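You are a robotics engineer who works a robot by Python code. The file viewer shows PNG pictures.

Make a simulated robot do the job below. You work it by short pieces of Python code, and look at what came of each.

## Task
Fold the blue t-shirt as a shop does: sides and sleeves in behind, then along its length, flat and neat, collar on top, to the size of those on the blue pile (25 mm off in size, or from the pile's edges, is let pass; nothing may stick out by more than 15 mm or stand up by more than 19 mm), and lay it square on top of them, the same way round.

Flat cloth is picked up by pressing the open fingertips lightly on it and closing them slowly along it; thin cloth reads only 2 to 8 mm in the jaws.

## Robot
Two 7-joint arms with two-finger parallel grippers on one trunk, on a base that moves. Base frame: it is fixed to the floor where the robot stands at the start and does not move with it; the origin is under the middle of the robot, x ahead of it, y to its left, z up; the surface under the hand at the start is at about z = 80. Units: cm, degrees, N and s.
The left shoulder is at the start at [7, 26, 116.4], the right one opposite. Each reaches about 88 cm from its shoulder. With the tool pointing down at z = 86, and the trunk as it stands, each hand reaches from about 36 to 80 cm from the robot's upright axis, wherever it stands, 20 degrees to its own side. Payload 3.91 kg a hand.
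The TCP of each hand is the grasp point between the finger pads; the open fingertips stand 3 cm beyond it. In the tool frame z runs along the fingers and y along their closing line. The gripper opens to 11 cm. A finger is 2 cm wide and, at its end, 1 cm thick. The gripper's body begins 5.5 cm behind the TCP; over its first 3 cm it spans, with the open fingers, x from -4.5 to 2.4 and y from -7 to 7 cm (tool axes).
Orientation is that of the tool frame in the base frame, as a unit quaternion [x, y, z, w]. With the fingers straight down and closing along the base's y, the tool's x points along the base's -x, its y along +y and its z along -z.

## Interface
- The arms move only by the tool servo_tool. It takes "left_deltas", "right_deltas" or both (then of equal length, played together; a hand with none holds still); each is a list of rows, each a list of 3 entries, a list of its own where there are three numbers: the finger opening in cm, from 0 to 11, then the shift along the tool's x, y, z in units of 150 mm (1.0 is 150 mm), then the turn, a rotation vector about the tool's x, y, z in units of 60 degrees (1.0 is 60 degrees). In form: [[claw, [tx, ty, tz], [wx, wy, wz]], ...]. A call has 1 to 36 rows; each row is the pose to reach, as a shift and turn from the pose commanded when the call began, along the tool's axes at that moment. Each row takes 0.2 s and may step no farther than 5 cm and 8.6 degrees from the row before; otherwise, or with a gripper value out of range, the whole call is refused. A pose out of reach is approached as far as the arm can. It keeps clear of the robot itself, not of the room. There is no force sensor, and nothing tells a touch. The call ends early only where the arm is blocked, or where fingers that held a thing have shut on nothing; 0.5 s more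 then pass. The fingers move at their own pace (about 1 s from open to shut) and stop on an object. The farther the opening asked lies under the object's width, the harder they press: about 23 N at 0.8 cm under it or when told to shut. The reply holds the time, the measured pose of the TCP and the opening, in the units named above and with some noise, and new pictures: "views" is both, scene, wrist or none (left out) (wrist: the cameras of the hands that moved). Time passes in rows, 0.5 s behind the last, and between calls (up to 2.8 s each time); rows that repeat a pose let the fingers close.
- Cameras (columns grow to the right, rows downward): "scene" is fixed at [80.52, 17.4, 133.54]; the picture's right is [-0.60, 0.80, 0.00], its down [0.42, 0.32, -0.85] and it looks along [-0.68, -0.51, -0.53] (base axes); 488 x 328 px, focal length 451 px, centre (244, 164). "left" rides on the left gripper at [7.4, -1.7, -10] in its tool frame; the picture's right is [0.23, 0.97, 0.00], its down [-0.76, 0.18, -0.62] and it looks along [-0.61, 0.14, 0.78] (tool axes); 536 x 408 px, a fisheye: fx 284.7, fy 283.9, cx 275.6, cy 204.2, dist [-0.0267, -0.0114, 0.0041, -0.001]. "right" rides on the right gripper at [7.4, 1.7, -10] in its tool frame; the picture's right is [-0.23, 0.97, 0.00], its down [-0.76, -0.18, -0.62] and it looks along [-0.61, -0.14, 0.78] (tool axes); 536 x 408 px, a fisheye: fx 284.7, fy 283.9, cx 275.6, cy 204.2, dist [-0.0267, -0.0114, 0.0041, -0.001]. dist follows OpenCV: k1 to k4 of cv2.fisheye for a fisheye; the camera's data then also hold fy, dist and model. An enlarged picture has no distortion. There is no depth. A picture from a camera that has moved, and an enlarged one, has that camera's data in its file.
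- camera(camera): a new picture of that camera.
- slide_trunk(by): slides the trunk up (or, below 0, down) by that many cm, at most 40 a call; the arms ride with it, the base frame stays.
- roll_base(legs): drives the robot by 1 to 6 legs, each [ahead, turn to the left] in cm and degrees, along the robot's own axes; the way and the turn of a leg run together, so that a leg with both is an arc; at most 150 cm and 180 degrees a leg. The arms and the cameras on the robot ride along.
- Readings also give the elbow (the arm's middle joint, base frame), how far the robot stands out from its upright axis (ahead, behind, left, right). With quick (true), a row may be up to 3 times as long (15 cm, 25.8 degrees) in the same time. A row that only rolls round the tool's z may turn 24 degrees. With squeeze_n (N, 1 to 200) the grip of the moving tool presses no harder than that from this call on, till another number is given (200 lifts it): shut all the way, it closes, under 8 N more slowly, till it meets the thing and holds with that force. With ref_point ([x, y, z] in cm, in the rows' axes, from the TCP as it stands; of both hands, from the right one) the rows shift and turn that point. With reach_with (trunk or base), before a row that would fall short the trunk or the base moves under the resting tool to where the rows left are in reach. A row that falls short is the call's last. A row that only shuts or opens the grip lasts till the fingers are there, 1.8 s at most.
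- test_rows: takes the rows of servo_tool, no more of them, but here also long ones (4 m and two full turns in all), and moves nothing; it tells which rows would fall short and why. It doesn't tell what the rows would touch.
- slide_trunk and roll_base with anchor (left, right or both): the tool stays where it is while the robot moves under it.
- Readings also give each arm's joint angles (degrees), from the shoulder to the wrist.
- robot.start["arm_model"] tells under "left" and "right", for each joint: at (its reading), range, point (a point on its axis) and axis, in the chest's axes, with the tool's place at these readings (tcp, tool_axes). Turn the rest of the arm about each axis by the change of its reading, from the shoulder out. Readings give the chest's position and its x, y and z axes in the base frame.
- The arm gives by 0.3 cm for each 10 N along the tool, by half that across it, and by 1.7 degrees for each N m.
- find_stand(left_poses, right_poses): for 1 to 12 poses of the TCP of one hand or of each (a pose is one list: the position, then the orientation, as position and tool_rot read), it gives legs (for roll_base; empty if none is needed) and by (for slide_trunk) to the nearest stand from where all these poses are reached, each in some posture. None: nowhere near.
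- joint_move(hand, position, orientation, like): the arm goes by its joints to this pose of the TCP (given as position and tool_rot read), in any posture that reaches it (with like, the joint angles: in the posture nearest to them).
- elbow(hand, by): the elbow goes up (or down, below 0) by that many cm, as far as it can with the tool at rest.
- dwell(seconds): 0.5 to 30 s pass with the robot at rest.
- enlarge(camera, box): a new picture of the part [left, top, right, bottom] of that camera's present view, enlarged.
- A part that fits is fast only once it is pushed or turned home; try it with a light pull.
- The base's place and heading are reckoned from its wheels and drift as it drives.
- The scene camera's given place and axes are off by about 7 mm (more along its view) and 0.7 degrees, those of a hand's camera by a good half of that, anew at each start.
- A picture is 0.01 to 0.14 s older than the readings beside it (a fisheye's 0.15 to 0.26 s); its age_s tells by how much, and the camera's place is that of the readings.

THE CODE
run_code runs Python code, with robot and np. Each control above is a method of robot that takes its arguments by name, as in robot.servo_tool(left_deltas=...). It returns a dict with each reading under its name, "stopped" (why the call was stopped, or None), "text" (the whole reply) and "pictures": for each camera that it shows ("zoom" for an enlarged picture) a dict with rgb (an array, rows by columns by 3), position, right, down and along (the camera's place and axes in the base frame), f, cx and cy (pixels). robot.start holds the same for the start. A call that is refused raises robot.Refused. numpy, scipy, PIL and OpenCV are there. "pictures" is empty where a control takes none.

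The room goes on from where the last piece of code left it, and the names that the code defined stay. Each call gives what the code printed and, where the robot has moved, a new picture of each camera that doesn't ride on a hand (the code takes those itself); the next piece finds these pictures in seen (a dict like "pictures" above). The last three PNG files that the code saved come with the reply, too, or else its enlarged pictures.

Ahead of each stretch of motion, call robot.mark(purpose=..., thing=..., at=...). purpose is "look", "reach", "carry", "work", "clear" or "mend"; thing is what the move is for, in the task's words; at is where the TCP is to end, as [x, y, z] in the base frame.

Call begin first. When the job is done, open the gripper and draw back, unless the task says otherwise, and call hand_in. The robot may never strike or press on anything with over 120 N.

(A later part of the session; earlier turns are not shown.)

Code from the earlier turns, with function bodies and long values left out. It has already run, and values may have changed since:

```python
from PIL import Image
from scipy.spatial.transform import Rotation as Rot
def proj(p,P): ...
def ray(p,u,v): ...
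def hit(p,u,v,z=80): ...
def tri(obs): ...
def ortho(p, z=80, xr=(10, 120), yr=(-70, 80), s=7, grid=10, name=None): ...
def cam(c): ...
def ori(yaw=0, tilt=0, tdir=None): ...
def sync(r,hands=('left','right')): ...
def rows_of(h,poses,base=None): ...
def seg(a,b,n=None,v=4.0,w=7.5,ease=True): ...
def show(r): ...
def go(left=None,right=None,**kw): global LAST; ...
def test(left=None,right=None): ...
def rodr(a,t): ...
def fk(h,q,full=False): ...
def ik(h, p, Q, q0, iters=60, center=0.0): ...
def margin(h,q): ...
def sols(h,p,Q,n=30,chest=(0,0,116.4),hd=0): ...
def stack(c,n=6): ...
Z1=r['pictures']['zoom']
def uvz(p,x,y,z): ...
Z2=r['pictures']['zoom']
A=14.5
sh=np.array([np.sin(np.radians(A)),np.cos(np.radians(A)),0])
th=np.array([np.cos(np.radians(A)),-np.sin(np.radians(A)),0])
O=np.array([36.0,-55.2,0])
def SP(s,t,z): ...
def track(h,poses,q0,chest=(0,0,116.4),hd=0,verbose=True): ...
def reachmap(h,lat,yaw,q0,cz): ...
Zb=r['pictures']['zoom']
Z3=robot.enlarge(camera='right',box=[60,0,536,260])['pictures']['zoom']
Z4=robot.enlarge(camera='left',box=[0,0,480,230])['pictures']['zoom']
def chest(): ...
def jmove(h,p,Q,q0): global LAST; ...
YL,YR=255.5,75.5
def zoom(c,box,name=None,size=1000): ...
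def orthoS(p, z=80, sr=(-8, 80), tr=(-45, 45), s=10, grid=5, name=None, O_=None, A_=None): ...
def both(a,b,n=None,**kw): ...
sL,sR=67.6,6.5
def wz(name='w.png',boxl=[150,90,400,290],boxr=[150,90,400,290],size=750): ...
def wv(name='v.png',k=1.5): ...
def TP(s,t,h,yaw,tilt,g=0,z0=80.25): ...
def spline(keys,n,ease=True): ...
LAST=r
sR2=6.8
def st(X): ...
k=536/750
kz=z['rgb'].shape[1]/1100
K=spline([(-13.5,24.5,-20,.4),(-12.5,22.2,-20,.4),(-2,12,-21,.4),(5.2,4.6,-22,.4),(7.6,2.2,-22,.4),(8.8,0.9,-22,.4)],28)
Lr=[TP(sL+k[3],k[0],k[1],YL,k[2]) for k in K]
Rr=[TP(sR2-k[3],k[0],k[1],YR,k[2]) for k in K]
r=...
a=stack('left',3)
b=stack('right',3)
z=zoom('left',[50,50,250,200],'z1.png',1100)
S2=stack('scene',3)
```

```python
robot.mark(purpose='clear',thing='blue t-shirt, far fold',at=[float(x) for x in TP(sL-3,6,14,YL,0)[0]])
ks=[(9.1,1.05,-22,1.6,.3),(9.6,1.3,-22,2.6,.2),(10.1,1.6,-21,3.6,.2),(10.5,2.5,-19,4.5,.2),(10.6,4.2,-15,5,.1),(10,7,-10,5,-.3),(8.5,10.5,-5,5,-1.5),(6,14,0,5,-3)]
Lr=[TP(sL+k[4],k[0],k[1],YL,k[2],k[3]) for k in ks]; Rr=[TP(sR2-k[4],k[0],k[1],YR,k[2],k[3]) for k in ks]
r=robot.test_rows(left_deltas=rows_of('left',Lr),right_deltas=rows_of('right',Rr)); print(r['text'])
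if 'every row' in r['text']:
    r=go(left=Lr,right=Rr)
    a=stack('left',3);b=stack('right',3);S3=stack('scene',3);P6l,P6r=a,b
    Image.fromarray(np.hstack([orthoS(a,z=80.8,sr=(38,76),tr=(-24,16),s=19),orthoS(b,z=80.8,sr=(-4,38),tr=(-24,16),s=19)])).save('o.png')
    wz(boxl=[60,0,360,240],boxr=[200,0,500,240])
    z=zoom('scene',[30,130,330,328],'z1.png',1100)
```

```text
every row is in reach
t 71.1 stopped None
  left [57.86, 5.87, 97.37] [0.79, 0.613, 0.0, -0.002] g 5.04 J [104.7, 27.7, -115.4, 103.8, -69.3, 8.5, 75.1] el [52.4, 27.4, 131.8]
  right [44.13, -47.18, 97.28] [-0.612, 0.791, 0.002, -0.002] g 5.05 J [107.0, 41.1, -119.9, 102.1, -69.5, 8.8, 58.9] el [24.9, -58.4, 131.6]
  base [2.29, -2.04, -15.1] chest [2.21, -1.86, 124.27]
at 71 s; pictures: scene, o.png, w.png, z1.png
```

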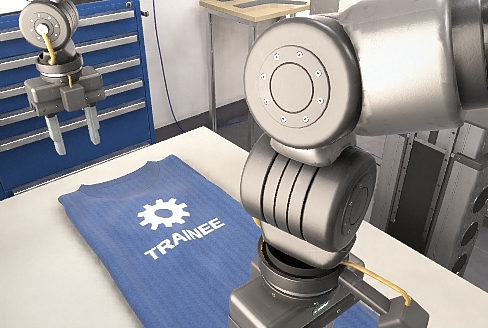

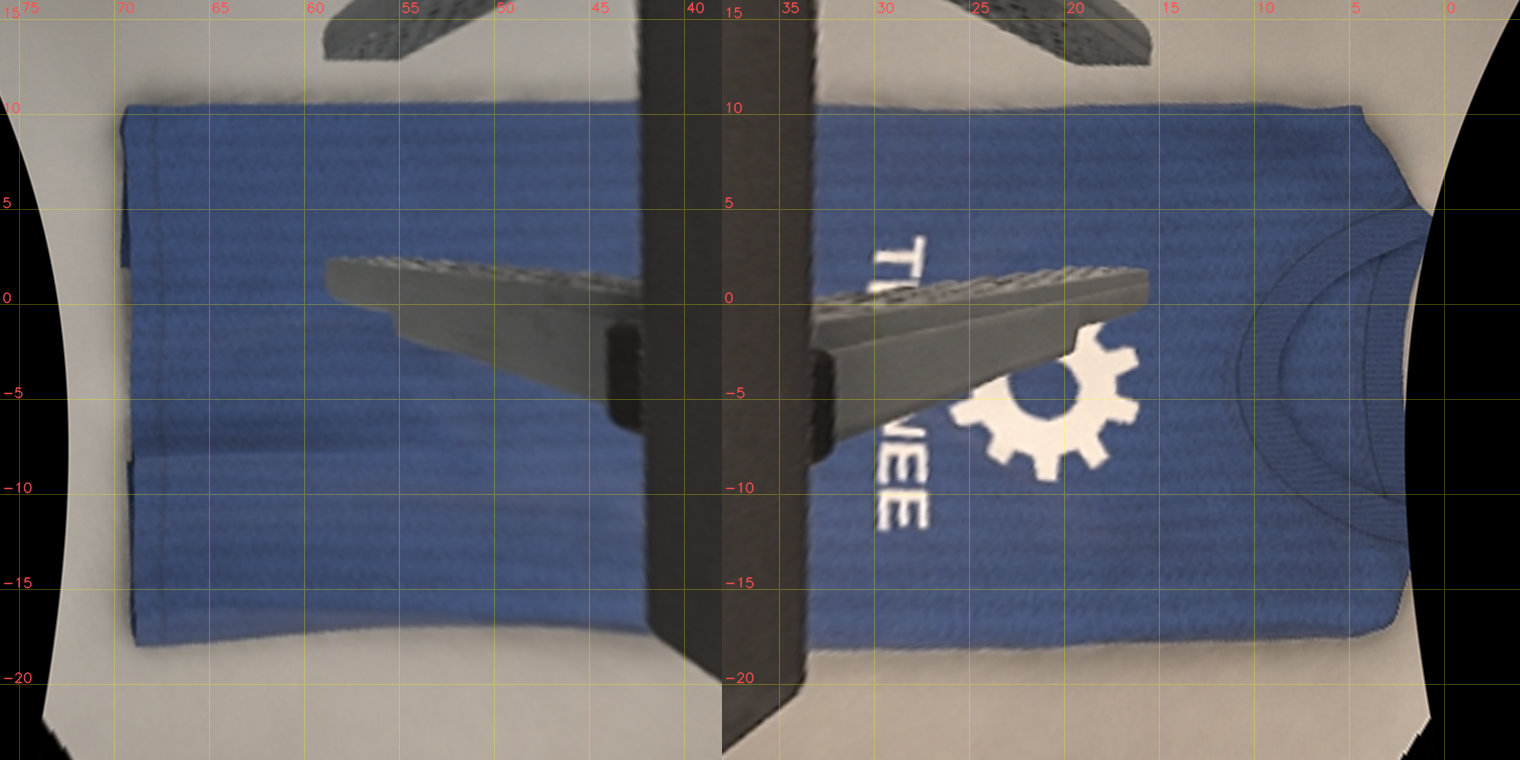

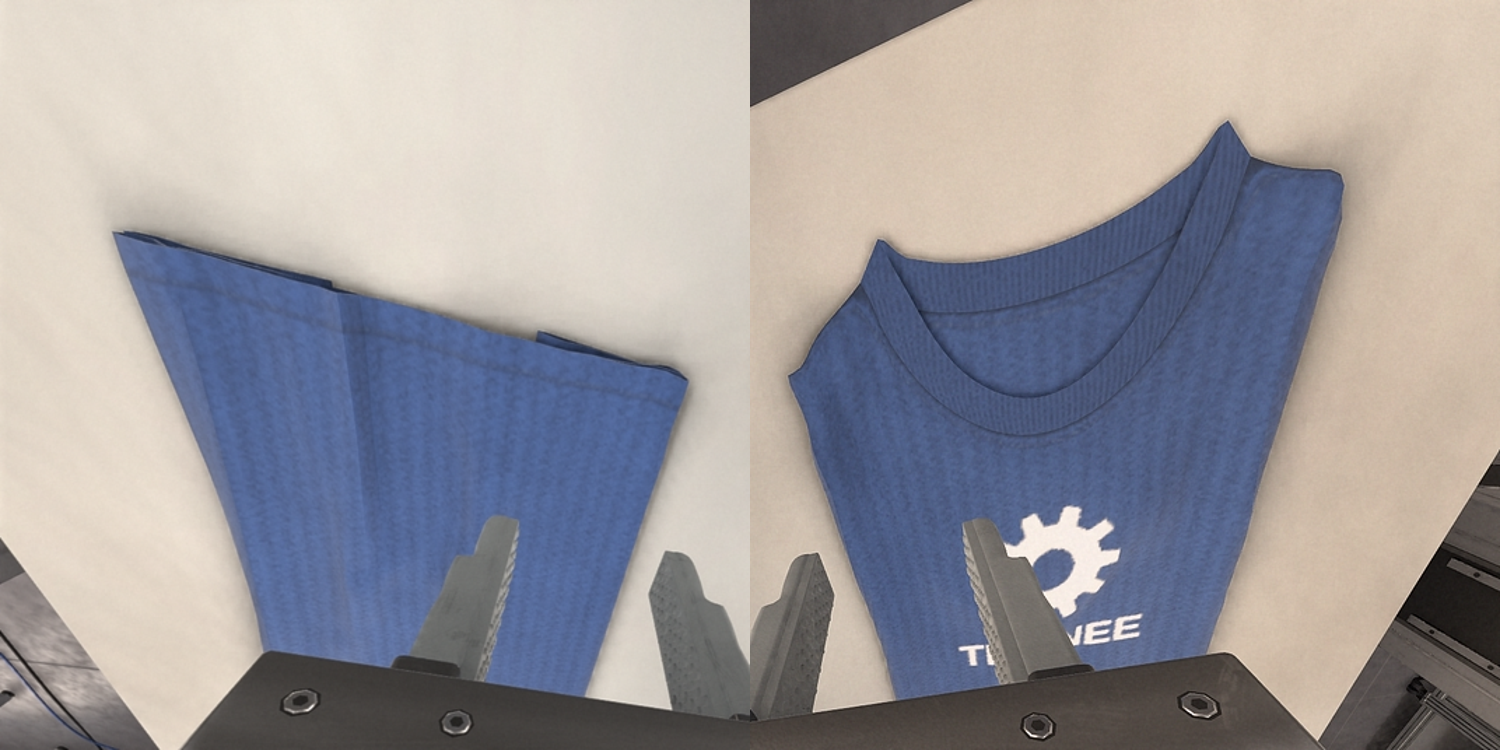

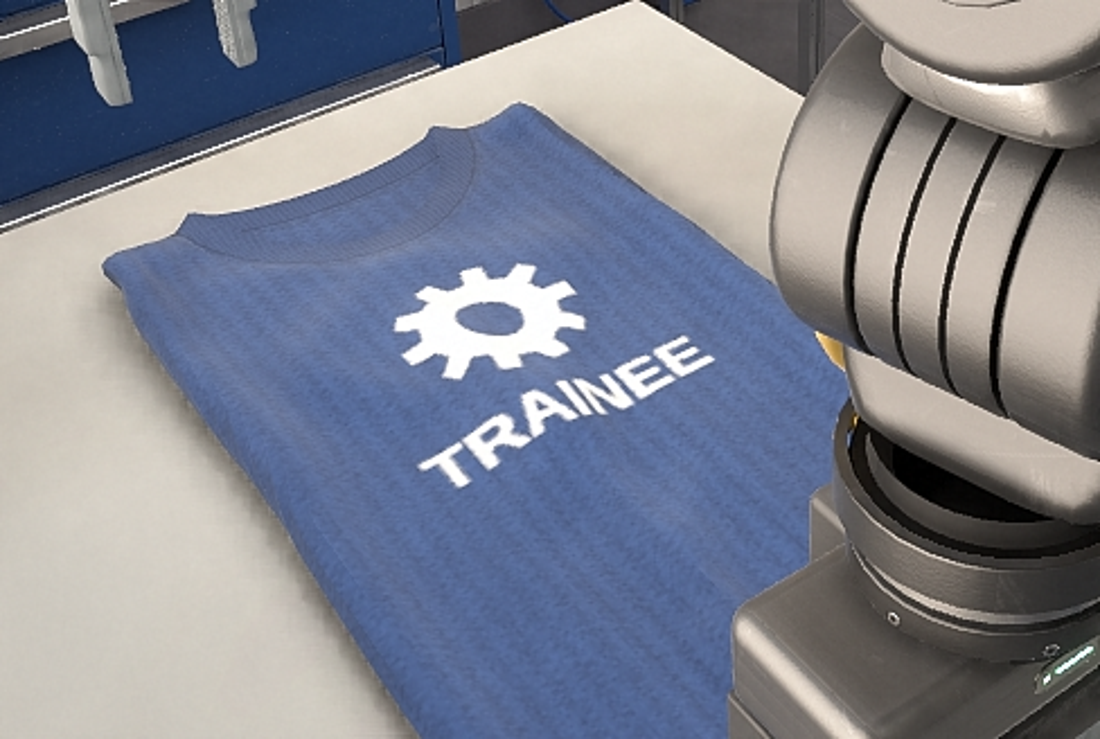

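```python
ims=[ortho(p,z=84,xr=(50,98),yr=(24,68),s=11,grid=5) for p in (Z1,Z4,Z3)]
ims2=[ortho(p,z=80,xr=(50,98),yr=(24,68),s=11,grid=5) for p in (Z1,Z4,Z2)]
ims=[np.clip(i.astype(float)*g,0,255).astype(np.uint8) for i,g in zip(ims,(1,1.4,1.4))]
ims2=[np.clip(i.astype(float)*g,0,255).astype(np.uint8) for i,g in zip(ims2,(1,1.4,1.4))]
Image.fromarray(np.vstack([np.hstack(ims),np.hstack(ims2)])).save('o.png')
print(Z1['position'],Z4['position'],Z3['position'],Z2['position'])
```

```text
[ 47.16  28.14 124.91] [ 42.97  16.45 132.76] [ 14.7  -37.85 131.22] [ 33.62 -31.5  123.31]
at 71 s; pictures: o.png
```

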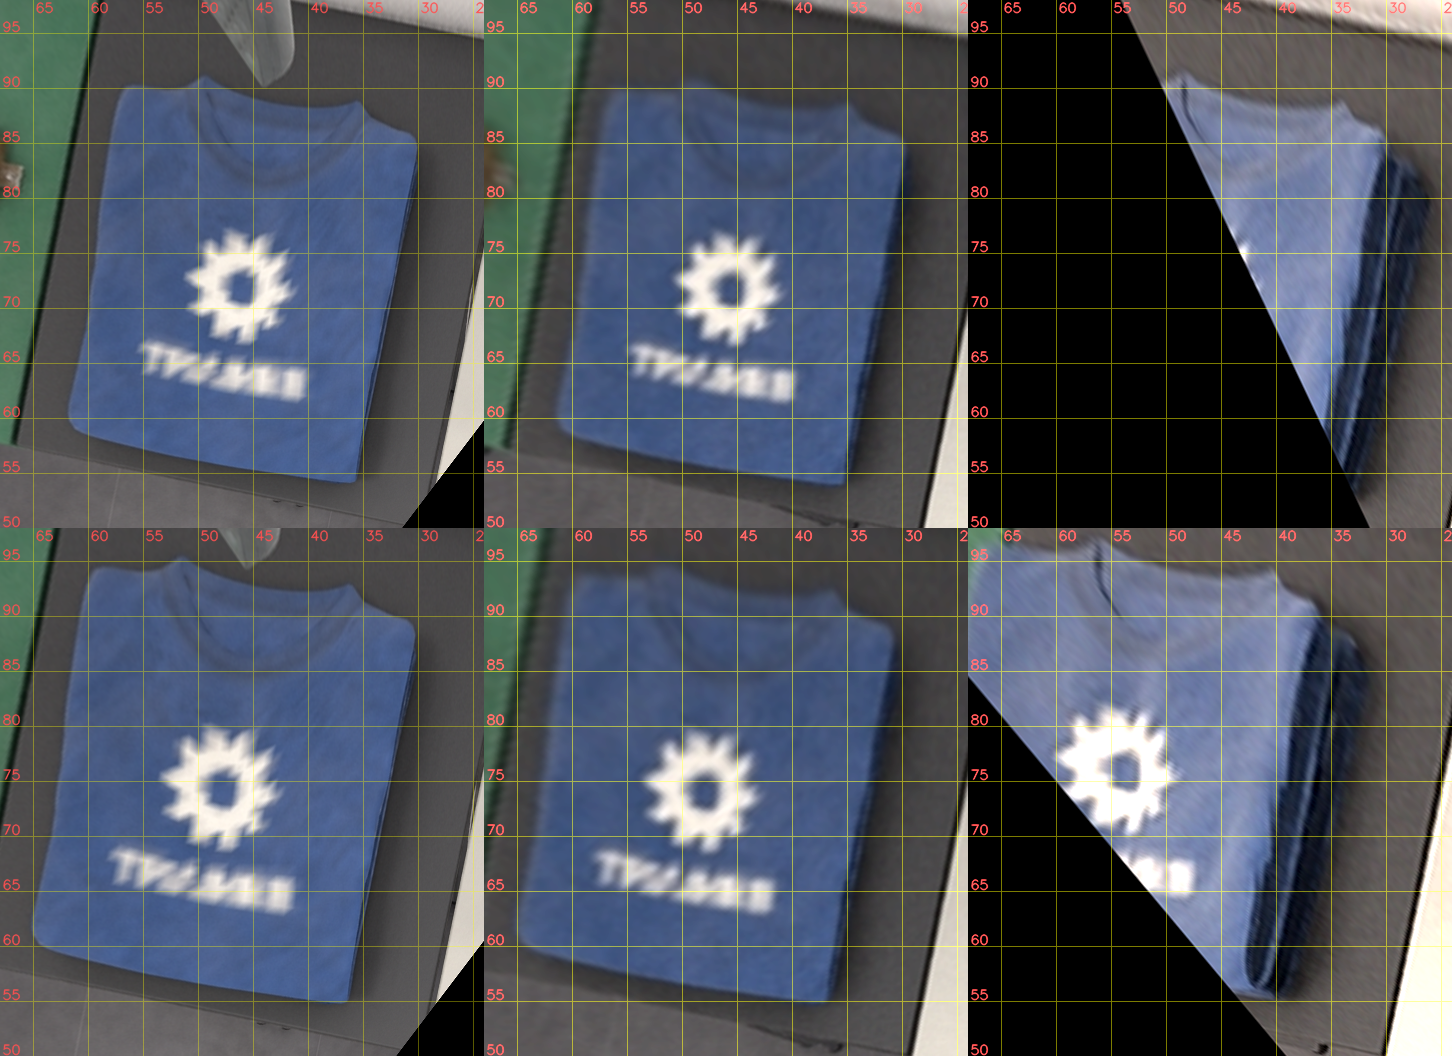

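```python
sM=36.7; tL,tR=5.7,-13.0; half=(tL-tR)/2; tC=(tL+tR)/2
def pair(c,rot,tilt=0,g=0,half_=None,yl=165.5,yr=165.5):
    # c: fingertip-line centre; rot: turn of the packet about z; tilt: fingers lean toward the collar side
    hf=half if half_ is None else half_
    Z=Rot.from_euler('z',rot,degrees=True); ax=Z.apply(th); out=[]
    for sg,y in ((1,yl),(-1,yr)):
        Q=ori(y+rot,tilt,-A-90+rot); tip=np.array(c)+sg*hf*ax; out.append((tip-Q.apply([0,0,3]),Q,g))
    return out
c0=np.array(LAST['chest position'])
keys=[(SP(sM,tC,88),0),(SP(sM,tC,80.5),0),(SP(sM-6,tC,92),0),(SP(sM-10,tC,105),0),(SP(sM-10,tC,119),0),(SP(sM-6,tC+2,120),30),(SP(sM,tC+4,120),60),(SP(sM+6,tC+6,120),90)]
for hd,cz in ((-15.1,124.3),(-15.1,134),(-30,124.3),(-30,134)):
  print('==',hd,cz)
  for i,h in enumerate(('left','right')):
    ps=[pair(c,ro)[i][:2] for c,ro in keys]
    q0=np.array(LAST[h+'_joint angles']); q0[6]=-20 if h=='left' else 10
    o=track(h,ps,q0,chest=(c0[0],c0[1],cz),hd=hd,verbose=False)
    print(h,[(round(margin(h,q)),round(q[3]),round(q[6]),float(round(e,1))) for q,e in o])
```

```text
== -15.1 124.3
left [(10, 69, -6, 0.0), (9, 59, -15, 0.0), (0, 57, -8, 0.0), (0, 62, -1, 2.8), (0, 66, 20, 3.1), (4, 63, 24, 0.0), (17, 83, 54, 0.0), (16, 98, 87, 0.0)]
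right [(16, 128, 33, 0.0), (16, 120, 25, 0.0), (6, 138, 32, 0.0), (0, 144, 28, 0.2), (8, 136, 23, 0.0), (15, 129, -17, 0.0), (15, 116, -55, 0.0), (17, 98, -95, 0.0)]
== -15.1 134
left [(9, 55, -19, 0.0), (5, 30, -46, 0.0), (1, 41, -26, 0.6), (1, 58, -6, 2.2), (1, 58, -8, 3.0), (7, 70, 28, 0.0), (18, 91, 61, 0.0), (18, 105, 93, 0.0)]
right [(16, 117, 22, 0.0), (15, 105, 8, 0.0), (16, 128, 23, 0.0), (0, 144, 30, 0.0), (0, 144, 30, 0.0), (7, 137, -9, 0.0), (18, 124, -48, 0.0), (18, 105, -88, 0.0)]
== -30 124.3
left [(17, 92, 9, 0.0), (17, 83, 2, 0.0), (17, 83, 10, 0.0), (15, 77, 11, 0.0), (11, 68, 4, 0.0), (16, 84, 34, 0.0), (14, 101, 66, 0.0), (11, 114, 97, 0.0)]
right [(12, 115, 18, 0.0), (13, 107, 10, 0.0), (20, 124, 17, 0.0), (14, 130, 16, 0.0), (20, 122, 9, 0.0), (19, 114, -29, 0.0), (19, 101, -67, 0.0), (14, 80, -106, 0.0)]
== -30 134
left [(17, 80, -1, 0.0), (17, 67, -13, 0.0), (16, 73, 2, 0.0), (16, 75, 9, 0.0), (15, 75, 10, 0.0), (17, 92, 41, 0.0), (16, 109, 73, 0.0), (14, 122, 104, 0.0)]
right [(13, 104, 7, 0.0), (14, 91, -6, 0.0), (17, 115, 9, 0.0), (15, 129, 15, 0.0), (15, 129, 15, 0.0), (21, 122, -23, 0.0), (20, 108, -61, 0.0), (16, 87, -100, 0.0)]
at 71 s; pictures: none, as the robot has not moved
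```

```python
robot.mark(purpose='reach',thing='blue t-shirt, cross fold line',at=[float(x) for x in SP(sM,tL,83.4)])
r=robot.roll_base(legs=[[0,-15]]); LAST=r; show(r); sync(r)
pl,pr=pair(SP(sM,tC,87),0,g=5.0)
m=both(pl,pr)
r=robot.test_rows(left_deltas=rows_of('left',m['left']),right_deltas=rows_of('right',m['right'])); print(len(m['left']),r['text'])
if 'every row' in r['text']:
    r=go(**m); a,b=wv()
    a=stack('left',3);b=stack('right',3)
    Image.fromarray(np.hstack([orthoS(a,z=80.8,sr=(15,58),tr=(-24,16),s=17),orthoS(b,z=80.8,sr=(15,58),tr=(-24,16),s=17)])).save('o.png')
```

```text
t 72.9 stopped None
  left [57.91, -9.15, 97.36] [0.865, 0.502, 0.001, -0.002] g 5.04 J [104.6, 27.6, -115.4, 103.7, -69.3, 8.5, 75.1] el [58.3, 13.1, 131.8]
  right [30.67, -56.67, 97.28] [-0.501, 0.866, 0.002, -0.002] g 5.05 J [106.9, 41.1, -119.9, 102.0, -69.6, 8.8, 58.9] el [9.2, -62.4, 131.6]
  base [2.42, -1.85, -29.9] chest [2.16, -1.91, 124.27]
19 every row is in reach
t 77.7 stopped None
  left [50.69, -21.11, 89.98] [0.992, -0.128, 0.0, -0.002] g 5.04 J [98.5, 5.4, -122.1, 92.1, -58.7, 7.4, 11.8] el [54.4, -1.0, 128.3]
  right [32.82, -16.55, 89.89] [0.992, -0.128, 0.0, 0.003] g 5.05 J [96.0, -11.2, -114.2, 113.4, -64.5, -4.2, 16.9] el [31.9, -37.4, 126.9]
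  base [2.42, -1.85, -29.9] chest [2.23, -1.86, 124.34]
at 78 s; pictures: scene, v.png, o.png
```

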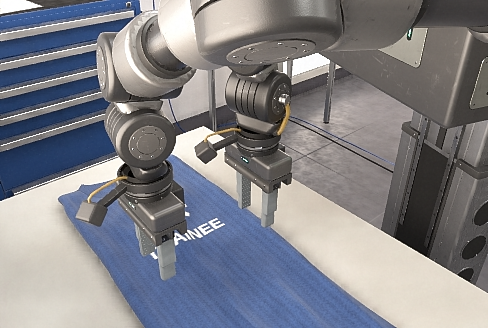

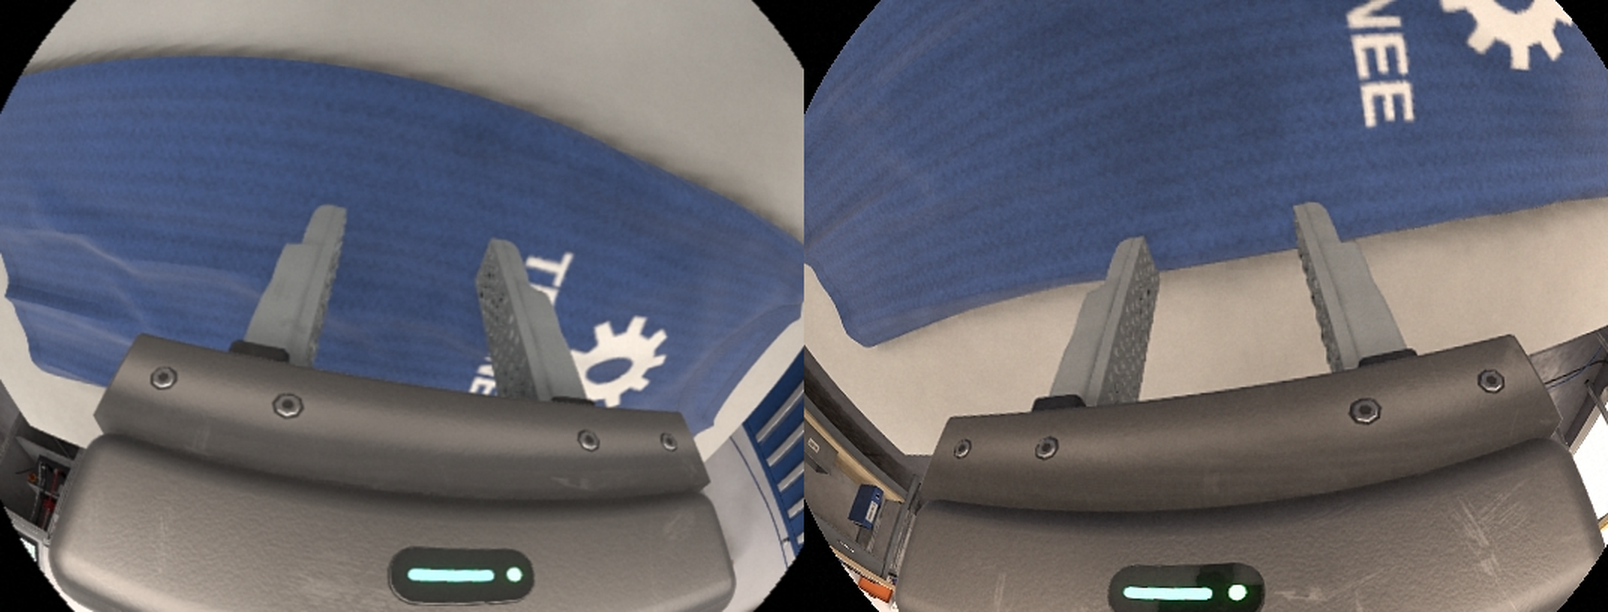

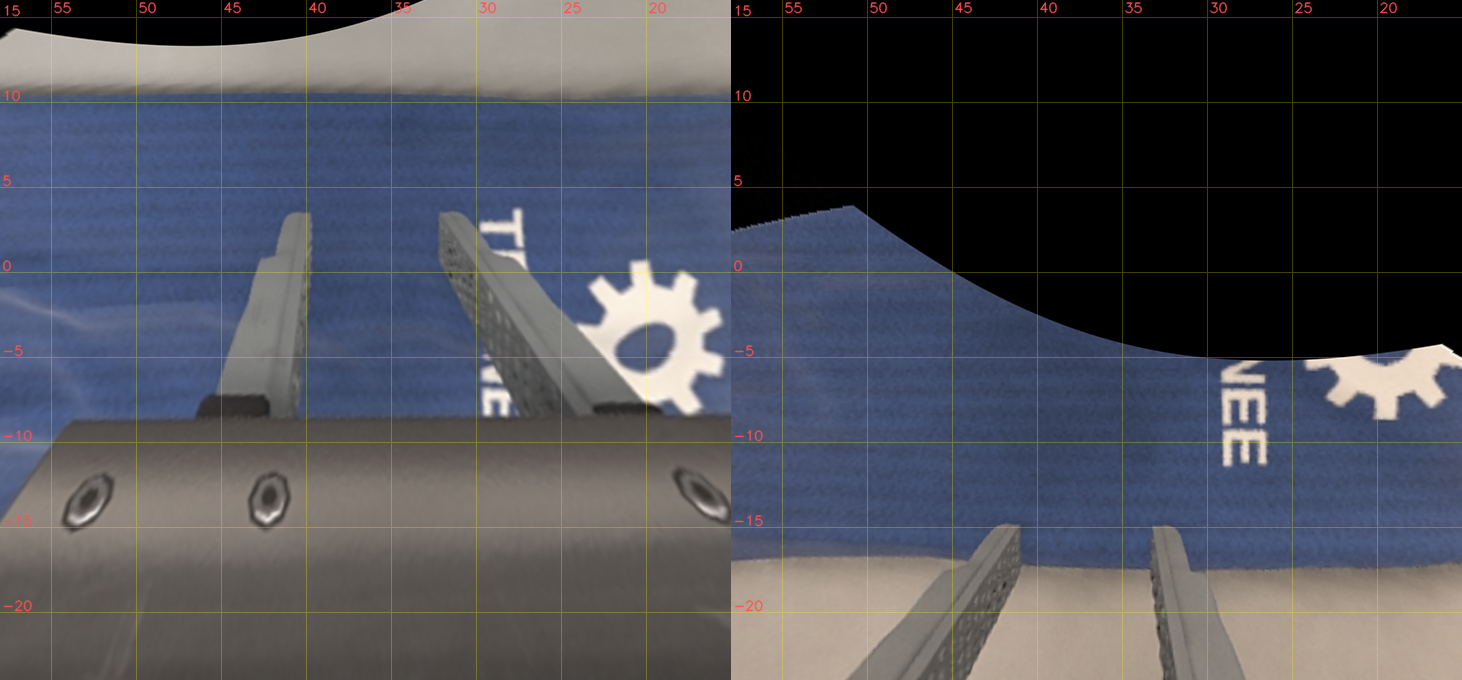

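```python
m=both(*pair(SP(sM,tC,81.4),0,g=5.0),n=4)
for z in (80.7,80.22):
    pl,pr=pair(SP(sM,tC,z),0,g=5.0); m['left'].append(pl); m['right'].append(pr)
r=go(**m)
if min(r['left_position'][2],r['right_position'][2])>83.3:
    robot.mark(purpose='work',thing='blue t-shirt, pinch the cross fold',at=[float(x) for x in pl[0]])
    gs=[4.4,3.8,3.2,2.6,2.0,1.4,0]
    r=go(left=[(pl[0],pl[1],g) for g in gs],right=[(pr[0],pr[1],g) for g in gs])
a,b=wz(boxl=[120,20,400,300],boxr=[150,20,430,300])
```

```text
t 79.4 stopped None
  left [50.71, -21.07, 83.49] [0.992, -0.128, 0.001, -0.001] g 5.04 J [91.6, 3.4, -126.2, 86.0, -54.2, 3.9, 8.8] el [54.0, -2.1, 123.6]
  right [32.84, -16.48, 83.42] [0.992, -0.128, 0.001, 0.002] g 5.04 J [85.7, -11.1, -117.7, 106.1, -65.3, -11.3, 10.4] el [31.7, -37.5, 120.2]
  base [2.42, -1.85, -29.9] chest [2.13, -1.8, 124.36]
t 82.0 stopped None
  left [50.67, -21.13, 83.58] [0.992, -0.126, 0.001, 0.001] g 0.76 J [91.6, 3.6, -126.0, 86.1, -54.2, 3.8, 8.9] el [54.1, -2.0, 123.6]
  right [32.82, -16.43, 83.45] [0.992, -0.128, 0.0, 0.001] g 0.82 J [85.7, -11.2, -117.5, 106.0, -65.4, -11.1, 10.4] el [31.7, -37.4, 120.1]
  base [2.42, -1.85, -29.9] chest [2.06, -1.8, 124.32]
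at 82 s; pictures: scene, w.png
```

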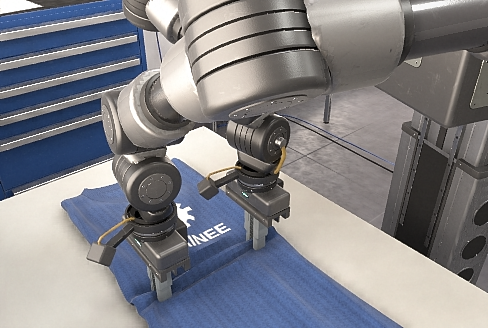

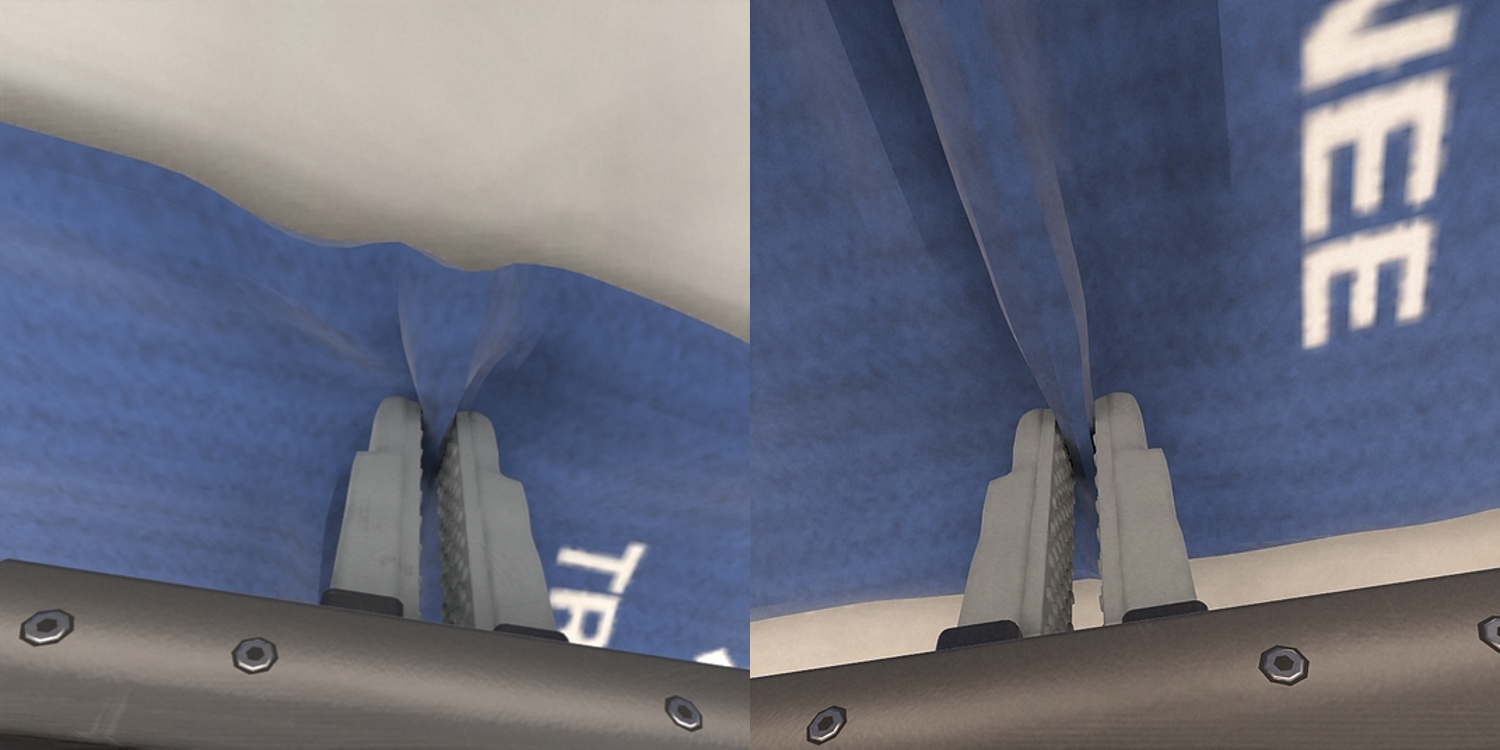

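```python
K=spline([(sM,0,0),(sM-1.2,3,.1),(sM-8,14,.2),(sM-12,26,.2),(sM-12,38,.2)],24)
ps=[pair(SP(k[0],tC,80.4+k[1]),0,half_=half+k[2]) for k in K]
Lr=[p[0] for p in ps];Rr=[p[1] for p in ps]
r=robot.test_rows(left_deltas=rows_of('left',Lr),right_deltas=rows_of('right',Rr)); print(r['text'])
if 'every row' in r['text']:
    robot.mark(purpose='work',thing='blue t-shirt, fold it along its length',at=[float(x) for x in Lr[-1][0]])
    r=go(left=Lr,right=Rr); a,b=wz(boxl=[120,0,400,280],boxr=[150,0,430,280]); z=zoom('scene',[0,20,330,328],'z1.png',1000)
```

```text
every row is in reach
t 87.8 stopped None
  left [48.11, -32.79, 121.3] [0.992, -0.125, -0.001, -0.001] g 0.74 J [130.5, -16.0, -123.5, 59.7, -72.0, 55.8, -1.7] el [39.3, -8.2, 146.2]
  right [29.66, -28.08, 121.34] [0.992, -0.128, -0.001, 0.002] g 0.78 J [134.7, 16.3, -95.0, 123.0, -70.9, 39.8, 6.2] el [14.4, -47.9, 150.3]
  base [2.42, -1.85, -29.9] chest [2.2, -1.87, 124.31]
at 89 s; pictures: scene, w.png, z1.png
```

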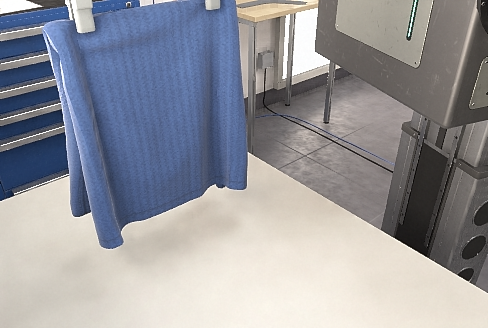

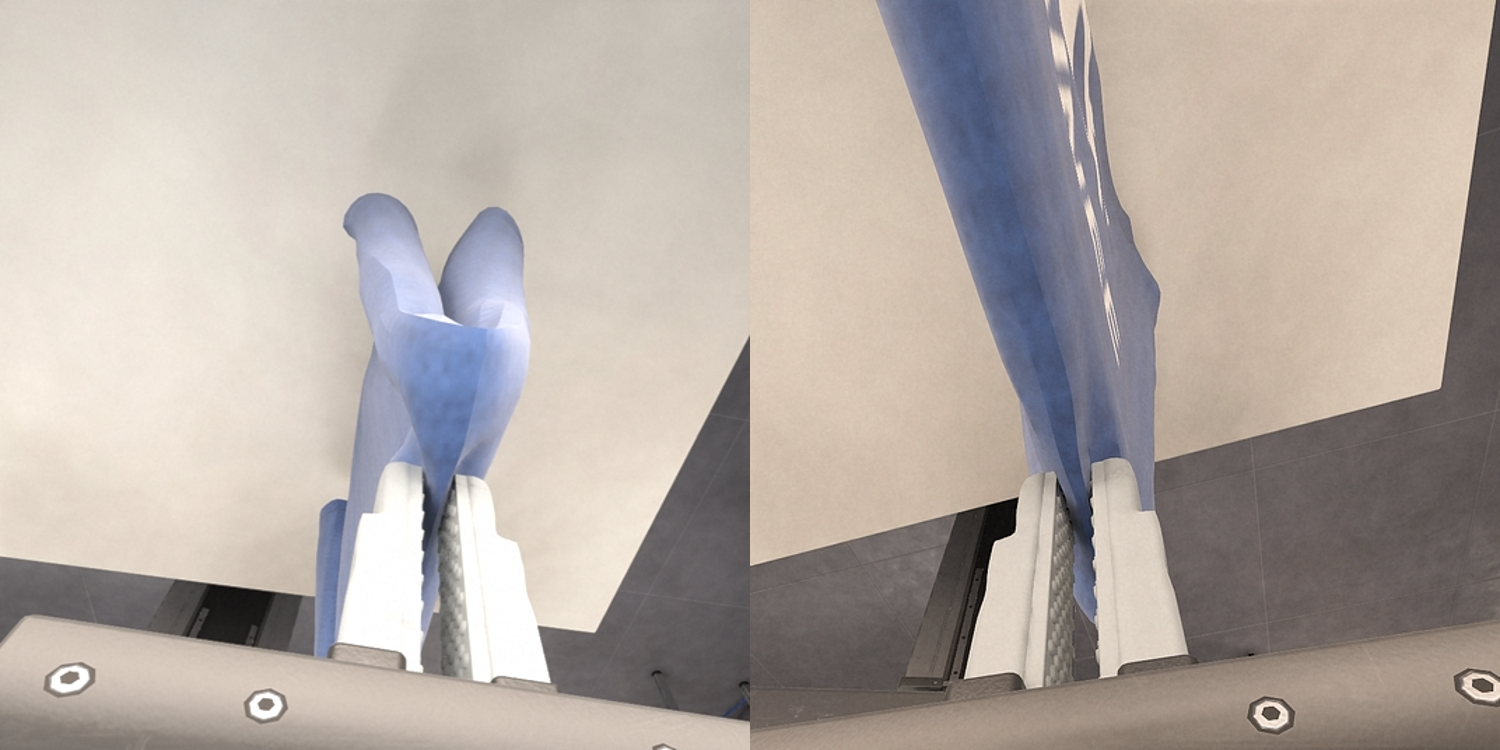

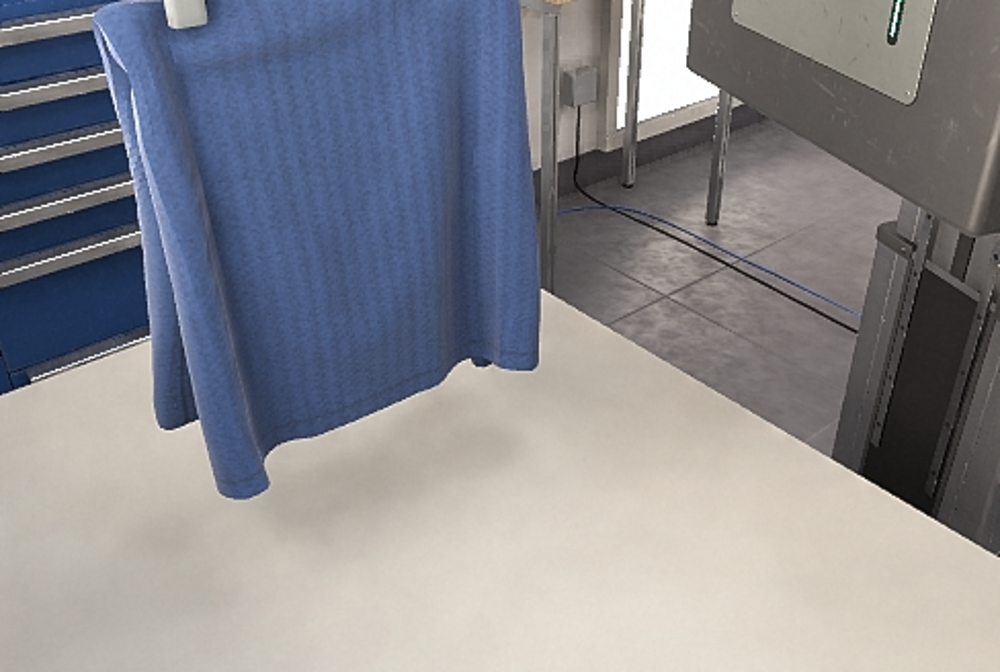

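```python
kz=Zb['rgb'].shape[1]/900
print('bench leg',hit(Zb,700*kz,652*kz,0),hit(Zb,392*kz,703*kz,0),'cart',hit(Zb,820*kz,520*kz,0))
def drive(x,y,hd,legs,dense=False):
    out=[]
    for a_,t_ in legs:
        for i in range(20):
            hm=hd+t_/40; x+=a_/20*np.cos(np.radians(hm)); y+=a_/20*np.sin(np.radians(hm)); hd+=t_/20
            if dense: out.append((x,y,hd))
        if not dense: out.append((x,y,hd))
    return np.array(out)
legs=[[-20,40],[14,80],[32,0],[36,-109]]
D=drive(2.3,-1.85,-29.9,legs); print(D)
D=drive(2.3,-1.85,-29.9,legs,True); print('min dist to corner leg',np.hypot(D[:,0]-25,D[:,1]-31).min(), 'edge', ((22.5-D[:60,0])*0.98-(34-D[:60,1])*0.2).min())
Fp=np.array([56.2,49.2,0]); AP=-10.0; e_=np.array([np.cos(np.radians(AP)),np.sin(np.radians(AP)),0]); ROT=AP+A+90
for bx,by,hd,cz in ((20,65,-19,124.3),(20,65,-19,132),(17,64,-17,124.3)):
  print('==',bx,by,hd,cz)
  for i,h in enumerate(('left','right')):
    ps=[pair(Fp+u*e_+[0,0,z],ROT,tl)[i][:2] for u,z,tl in [(12,121,15),(25,121,25),(37,121,35),(20,103,33),(1.3,85.3,30),(-1,92,20),(8,112,10)]]
    q0=np.array([115,15,-115,100,-68,10,90 if h=='left' else -90])
    o=track(h,ps,q0,chest=(bx,by,cz),hd=hd,verbose=False)
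    print(h,[(round(margin(h,q)),round(q[3]),round(q[6]),float(round(e,1))) for q,e in o])
```

```text
bench leg [-66.47 274.9    0.  ] [ 66.97 252.2    0.  ] cart [-73.53 198.9   -0.  ]
[[-17.01   1.52  10.1 ]
 [ -8.74  11.41  90.1 ]
 [ -8.79  43.41  90.1 ]
 [ 16.27  61.35 -18.9 ]]
min dist to corner leg 31.583289557524953 edge 13.580611713111018
== 20 65 -19 124.3
left [(15, 105, 103, 0.0), (13, 85, 85, 0.0), (12, 58, 65, 0.0), (14, 110, 112, 0.0), (3, 127, 161, 0.1), (10, 134, 153, 0.0), (18, 116, 115, 0.0)]
right [(16, 103, -101, 0.0), (18, 79, -116, 0.0), (21, 48, -132, 0.0), (19, 108, -99, 0.0), (11, 133, -55, 0.0), (4, 140, -60, 0.0), (18, 115, -92, 0.0)]
== 20 65 -19 132
left [(16, 111, 109, 0.0), (14, 91, 91, 0.0), (13, 65, 69, 0.0), (13, 107, 111, 0.0), (1, 115, 152, 0.1), (9, 126, 149, 0.0), (18, 118, 118, 0.0)]
right [(18, 109, -96, 0.0), (19, 85, -113, 0.0), (24, 56, -131, 0.0), (19, 105, -103, 0.0), (11, 121, -77, 0.0), (12, 132, -67, 0.0), (18, 117, -90, 0.0)]
== 17 64 -17 124.3
left [(15, 99, 96, 0.0), (13, 76, 78, 0.0), (12, 42, 54, 0.0), (14, 104, 103, 0.0), (6, 124, 149, 0.0), (13, 131, 142, 0.0), (17, 110, 107, 0.0)]
right [(16, 98, -103, 0.0), (17, 72, -119, 0.0), (16, 36, -133, 0.0), (19, 102, -101, 0.0), (12, 129, -62, 0.0), (8, 136, -64, 0.0), (18, 110, -94, 0.0)]
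at 89 s; pictures: none, as the robot has not moved
```

```python
half2=half+.2
ca=SP(sM-12,tC,118.4); cb=np.array([2.2+52*np.cos(np.radians(-29.9)),-1.87+52*np.sin(np.radians(-29.9)),122.0])
n=22; u=np.arange(1,n+1)/n; u=0.15*u+0.85*(3*u*u-2*u**3)
ps=[pair(ca+(cb-ca)*x,83.6*x,15*x,half_=half2) for x in u]
Lr=[p[0] for p in ps];Rr=[p[1] for p in ps]
r=robot.test_rows(left_deltas=rows_of('left',Lr),right_deltas=rows_of('right',Rr)); print(r['text'])
if 'every row' in r['text']:
    robot.mark(purpose='carry',thing='folded blue t-shirt to the blue pile',at=[58,58,88])
    r=go(left=Lr,right=Rr); a,b=wv(); z=zoom('scene',[0,20,330,328],'z1.png',1000)
```

```text
every row is in reach
t 93.5 stopped None
  left [50.22, -18.63, 124.71] [0.817, 0.562, 0.074, 0.107] g 0.68 J [140.3, 10.9, -111.3, 103.5, -70.9, 30.7, 99.5] el [45.0, 8.3, 152.6]
  right [43.38, -36.49, 124.83] [0.817, 0.561, 0.076, 0.108] g 0.72 J [140.3, 11.6, -116.3, 98.9, -63.5, 31.4, -101.5] el [14.5, -44.7, 152.3]
  base [2.42, -1.85, -29.9] chest [2.23, -1.87, 124.26]
at 94 s; pictures: scene, v.png, z1.png
```

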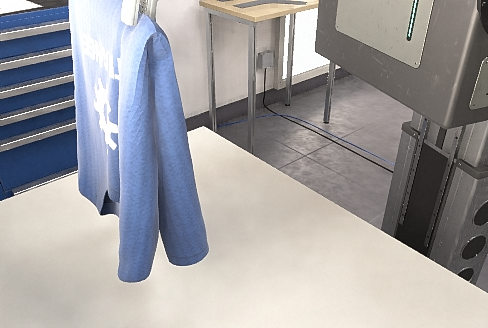

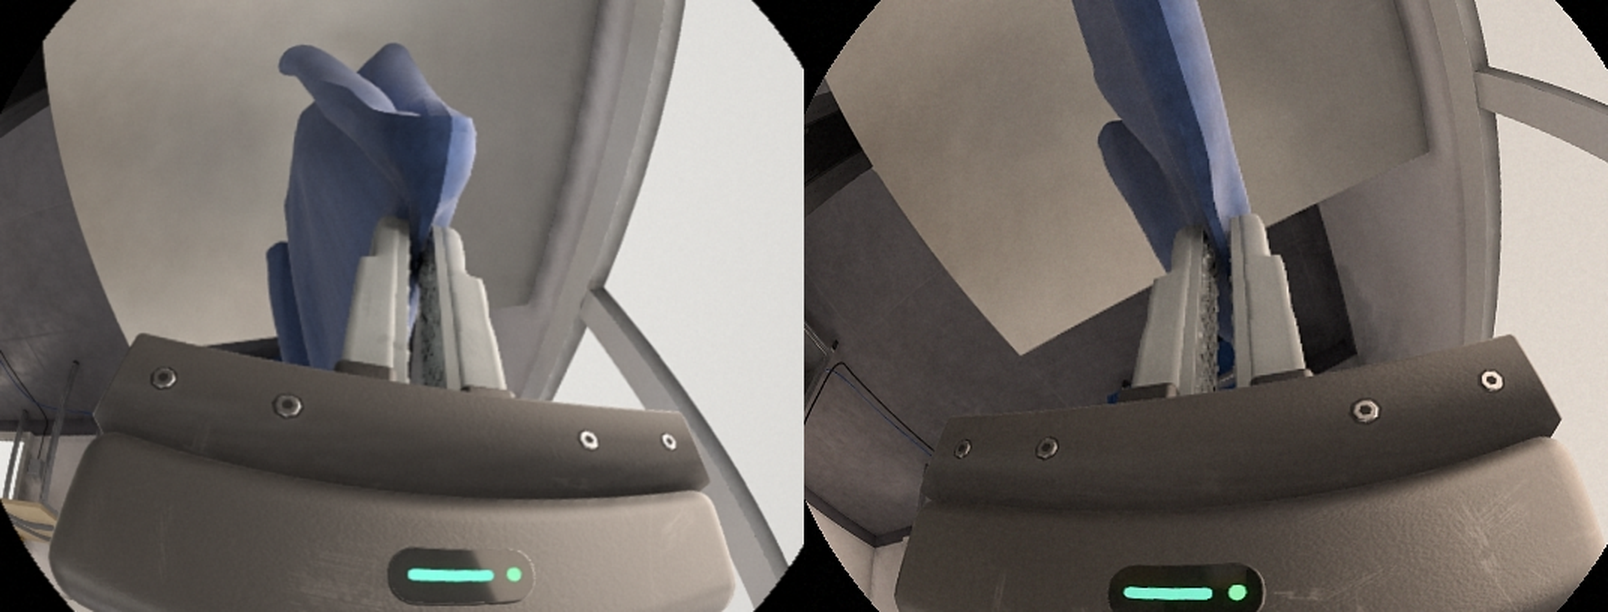

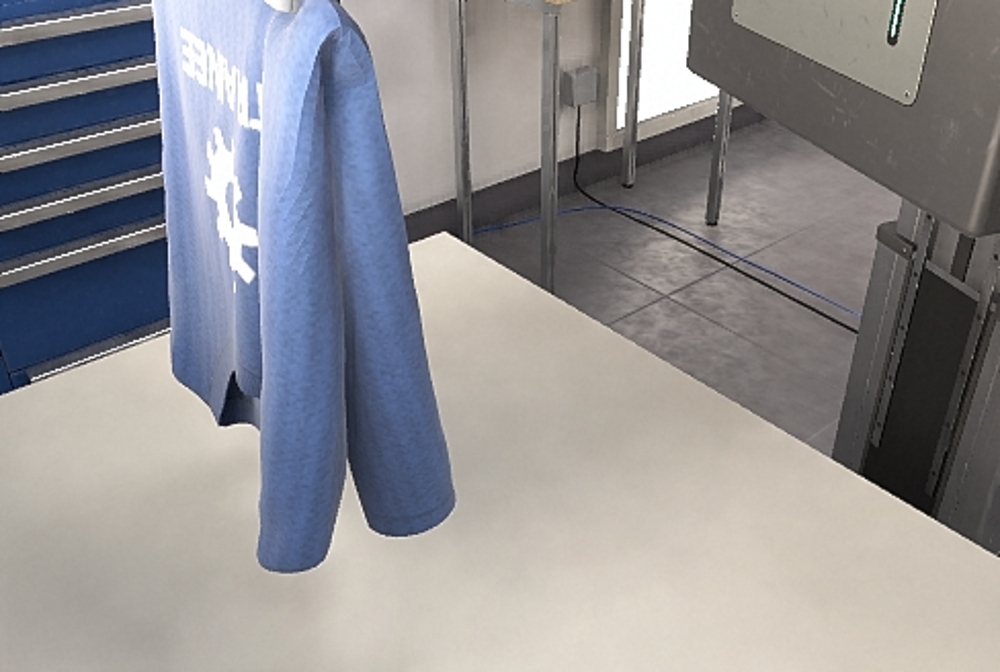

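```python
a,b=wz(boxl=[220,90,340,210],boxr=[220,90,340,210])
r=robot.camera(camera='left'); print(r['text'])
```

```text
taken
at 95 s; pictures: w.png
```

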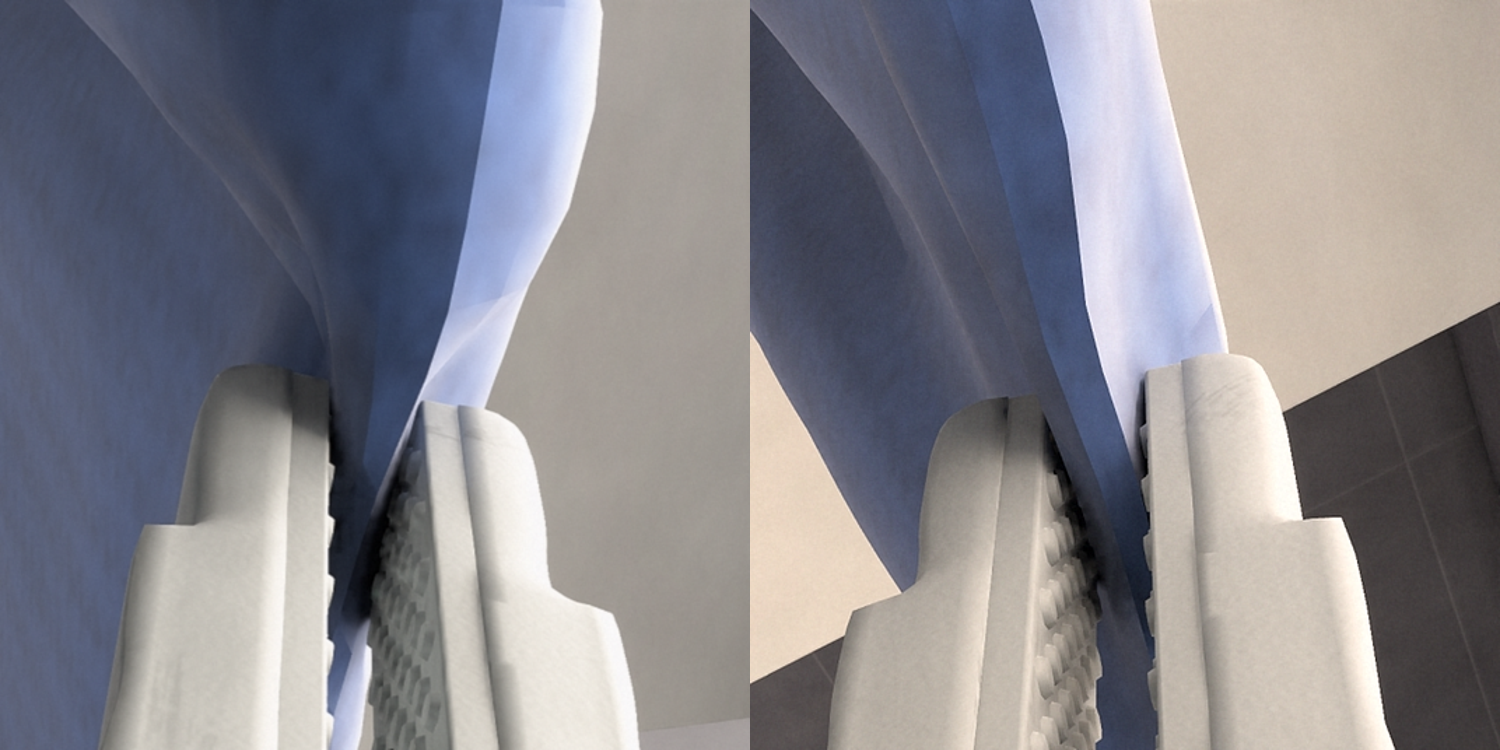

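```python
r=robot.dwell(seconds=2); show(r); LAST=r
a,b=wz(boxl=[220,90,340,210],boxr=[220,90,340,210])
```

```text
t 96.9 stopped None
  left [50.22, -18.63, 124.71] [0.817, 0.562, 0.073, 0.107] g 0.68 J [140.3, 10.9, -111.3, 103.5, -70.9, 30.8, 99.4] el [45.0, 8.3, 152.6]
  right [43.42, -36.49, 124.79] [0.817, 0.561, 0.076, 0.108] g 0.72 J [140.2, 11.5, -116.4, 98.9, -63.4, 31.4, -101.4] el [14.5, -44.7, 152.3]
  base [2.42, -1.85, -29.9] chest [2.23, -1.86, 124.26]
at 97 s; pictures: scene, w.png
```

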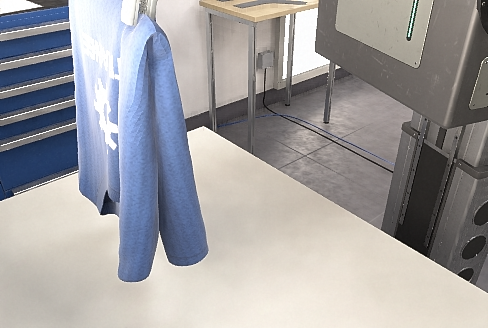

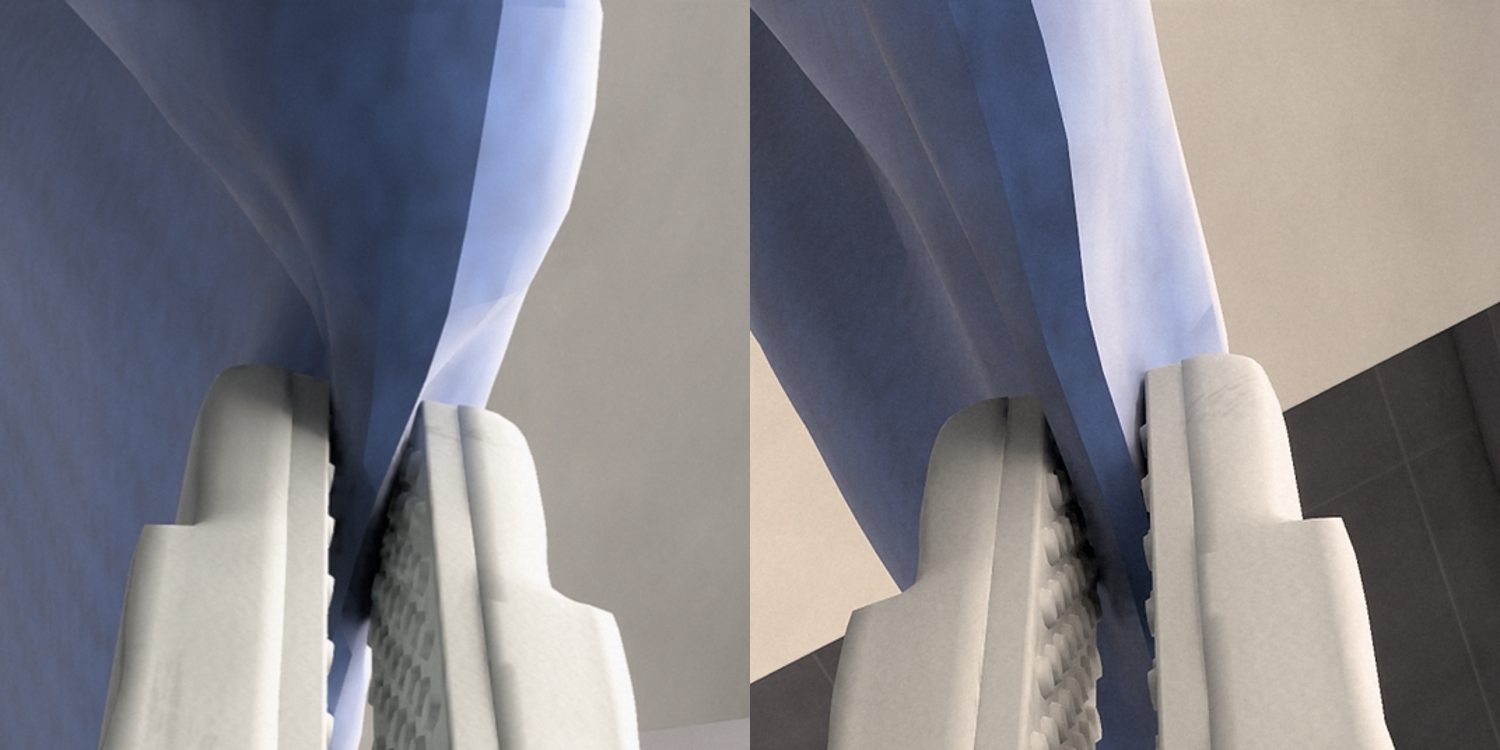

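```python
robot.mark(purpose='carry',thing='folded blue t-shirt to the blue pile',at=[58,58,88])
r=robot.roll_base(legs=[[-20,40],[14,78],[34,0]]); LAST=r; show(r); print(r['stopped']); sync(r)
a,b=wv(); z=zoom('left',[0,0,300,300],'z1.png',900); Zl=z
```

```text
t 108.0 stopped stopped in leg 3: the robot was blocked (the scanner: something stands in the base's way); the commanded pose is now the measured one
  left [-12.72, 79.02, 124.75] [-0.04, 0.991, 0.13, -0.004] g 0.6 J [140.2, 11.0, -111.0, 103.5, -71.1, 30.7, 99.6] el [-35.0, 62.9, 152.5]
  right [6.37, 80.52, 124.81] [-0.04, 0.991, 0.13, -0.005] g 0.67 J [140.2, 11.5, -116.4, 98.7, -63.6, 31.7, -102.0] el [26.0, 57.9, 152.3]
  base [-7.21, 28.3, 85.4] chest [-7.36, 28.49, 124.27]
stopped in leg 3: the robot was blocked (the scanner: something stands in the base's way); the commanded pose is now the measured one
at 108 s; pictures: scene, v.png, z1.png
```

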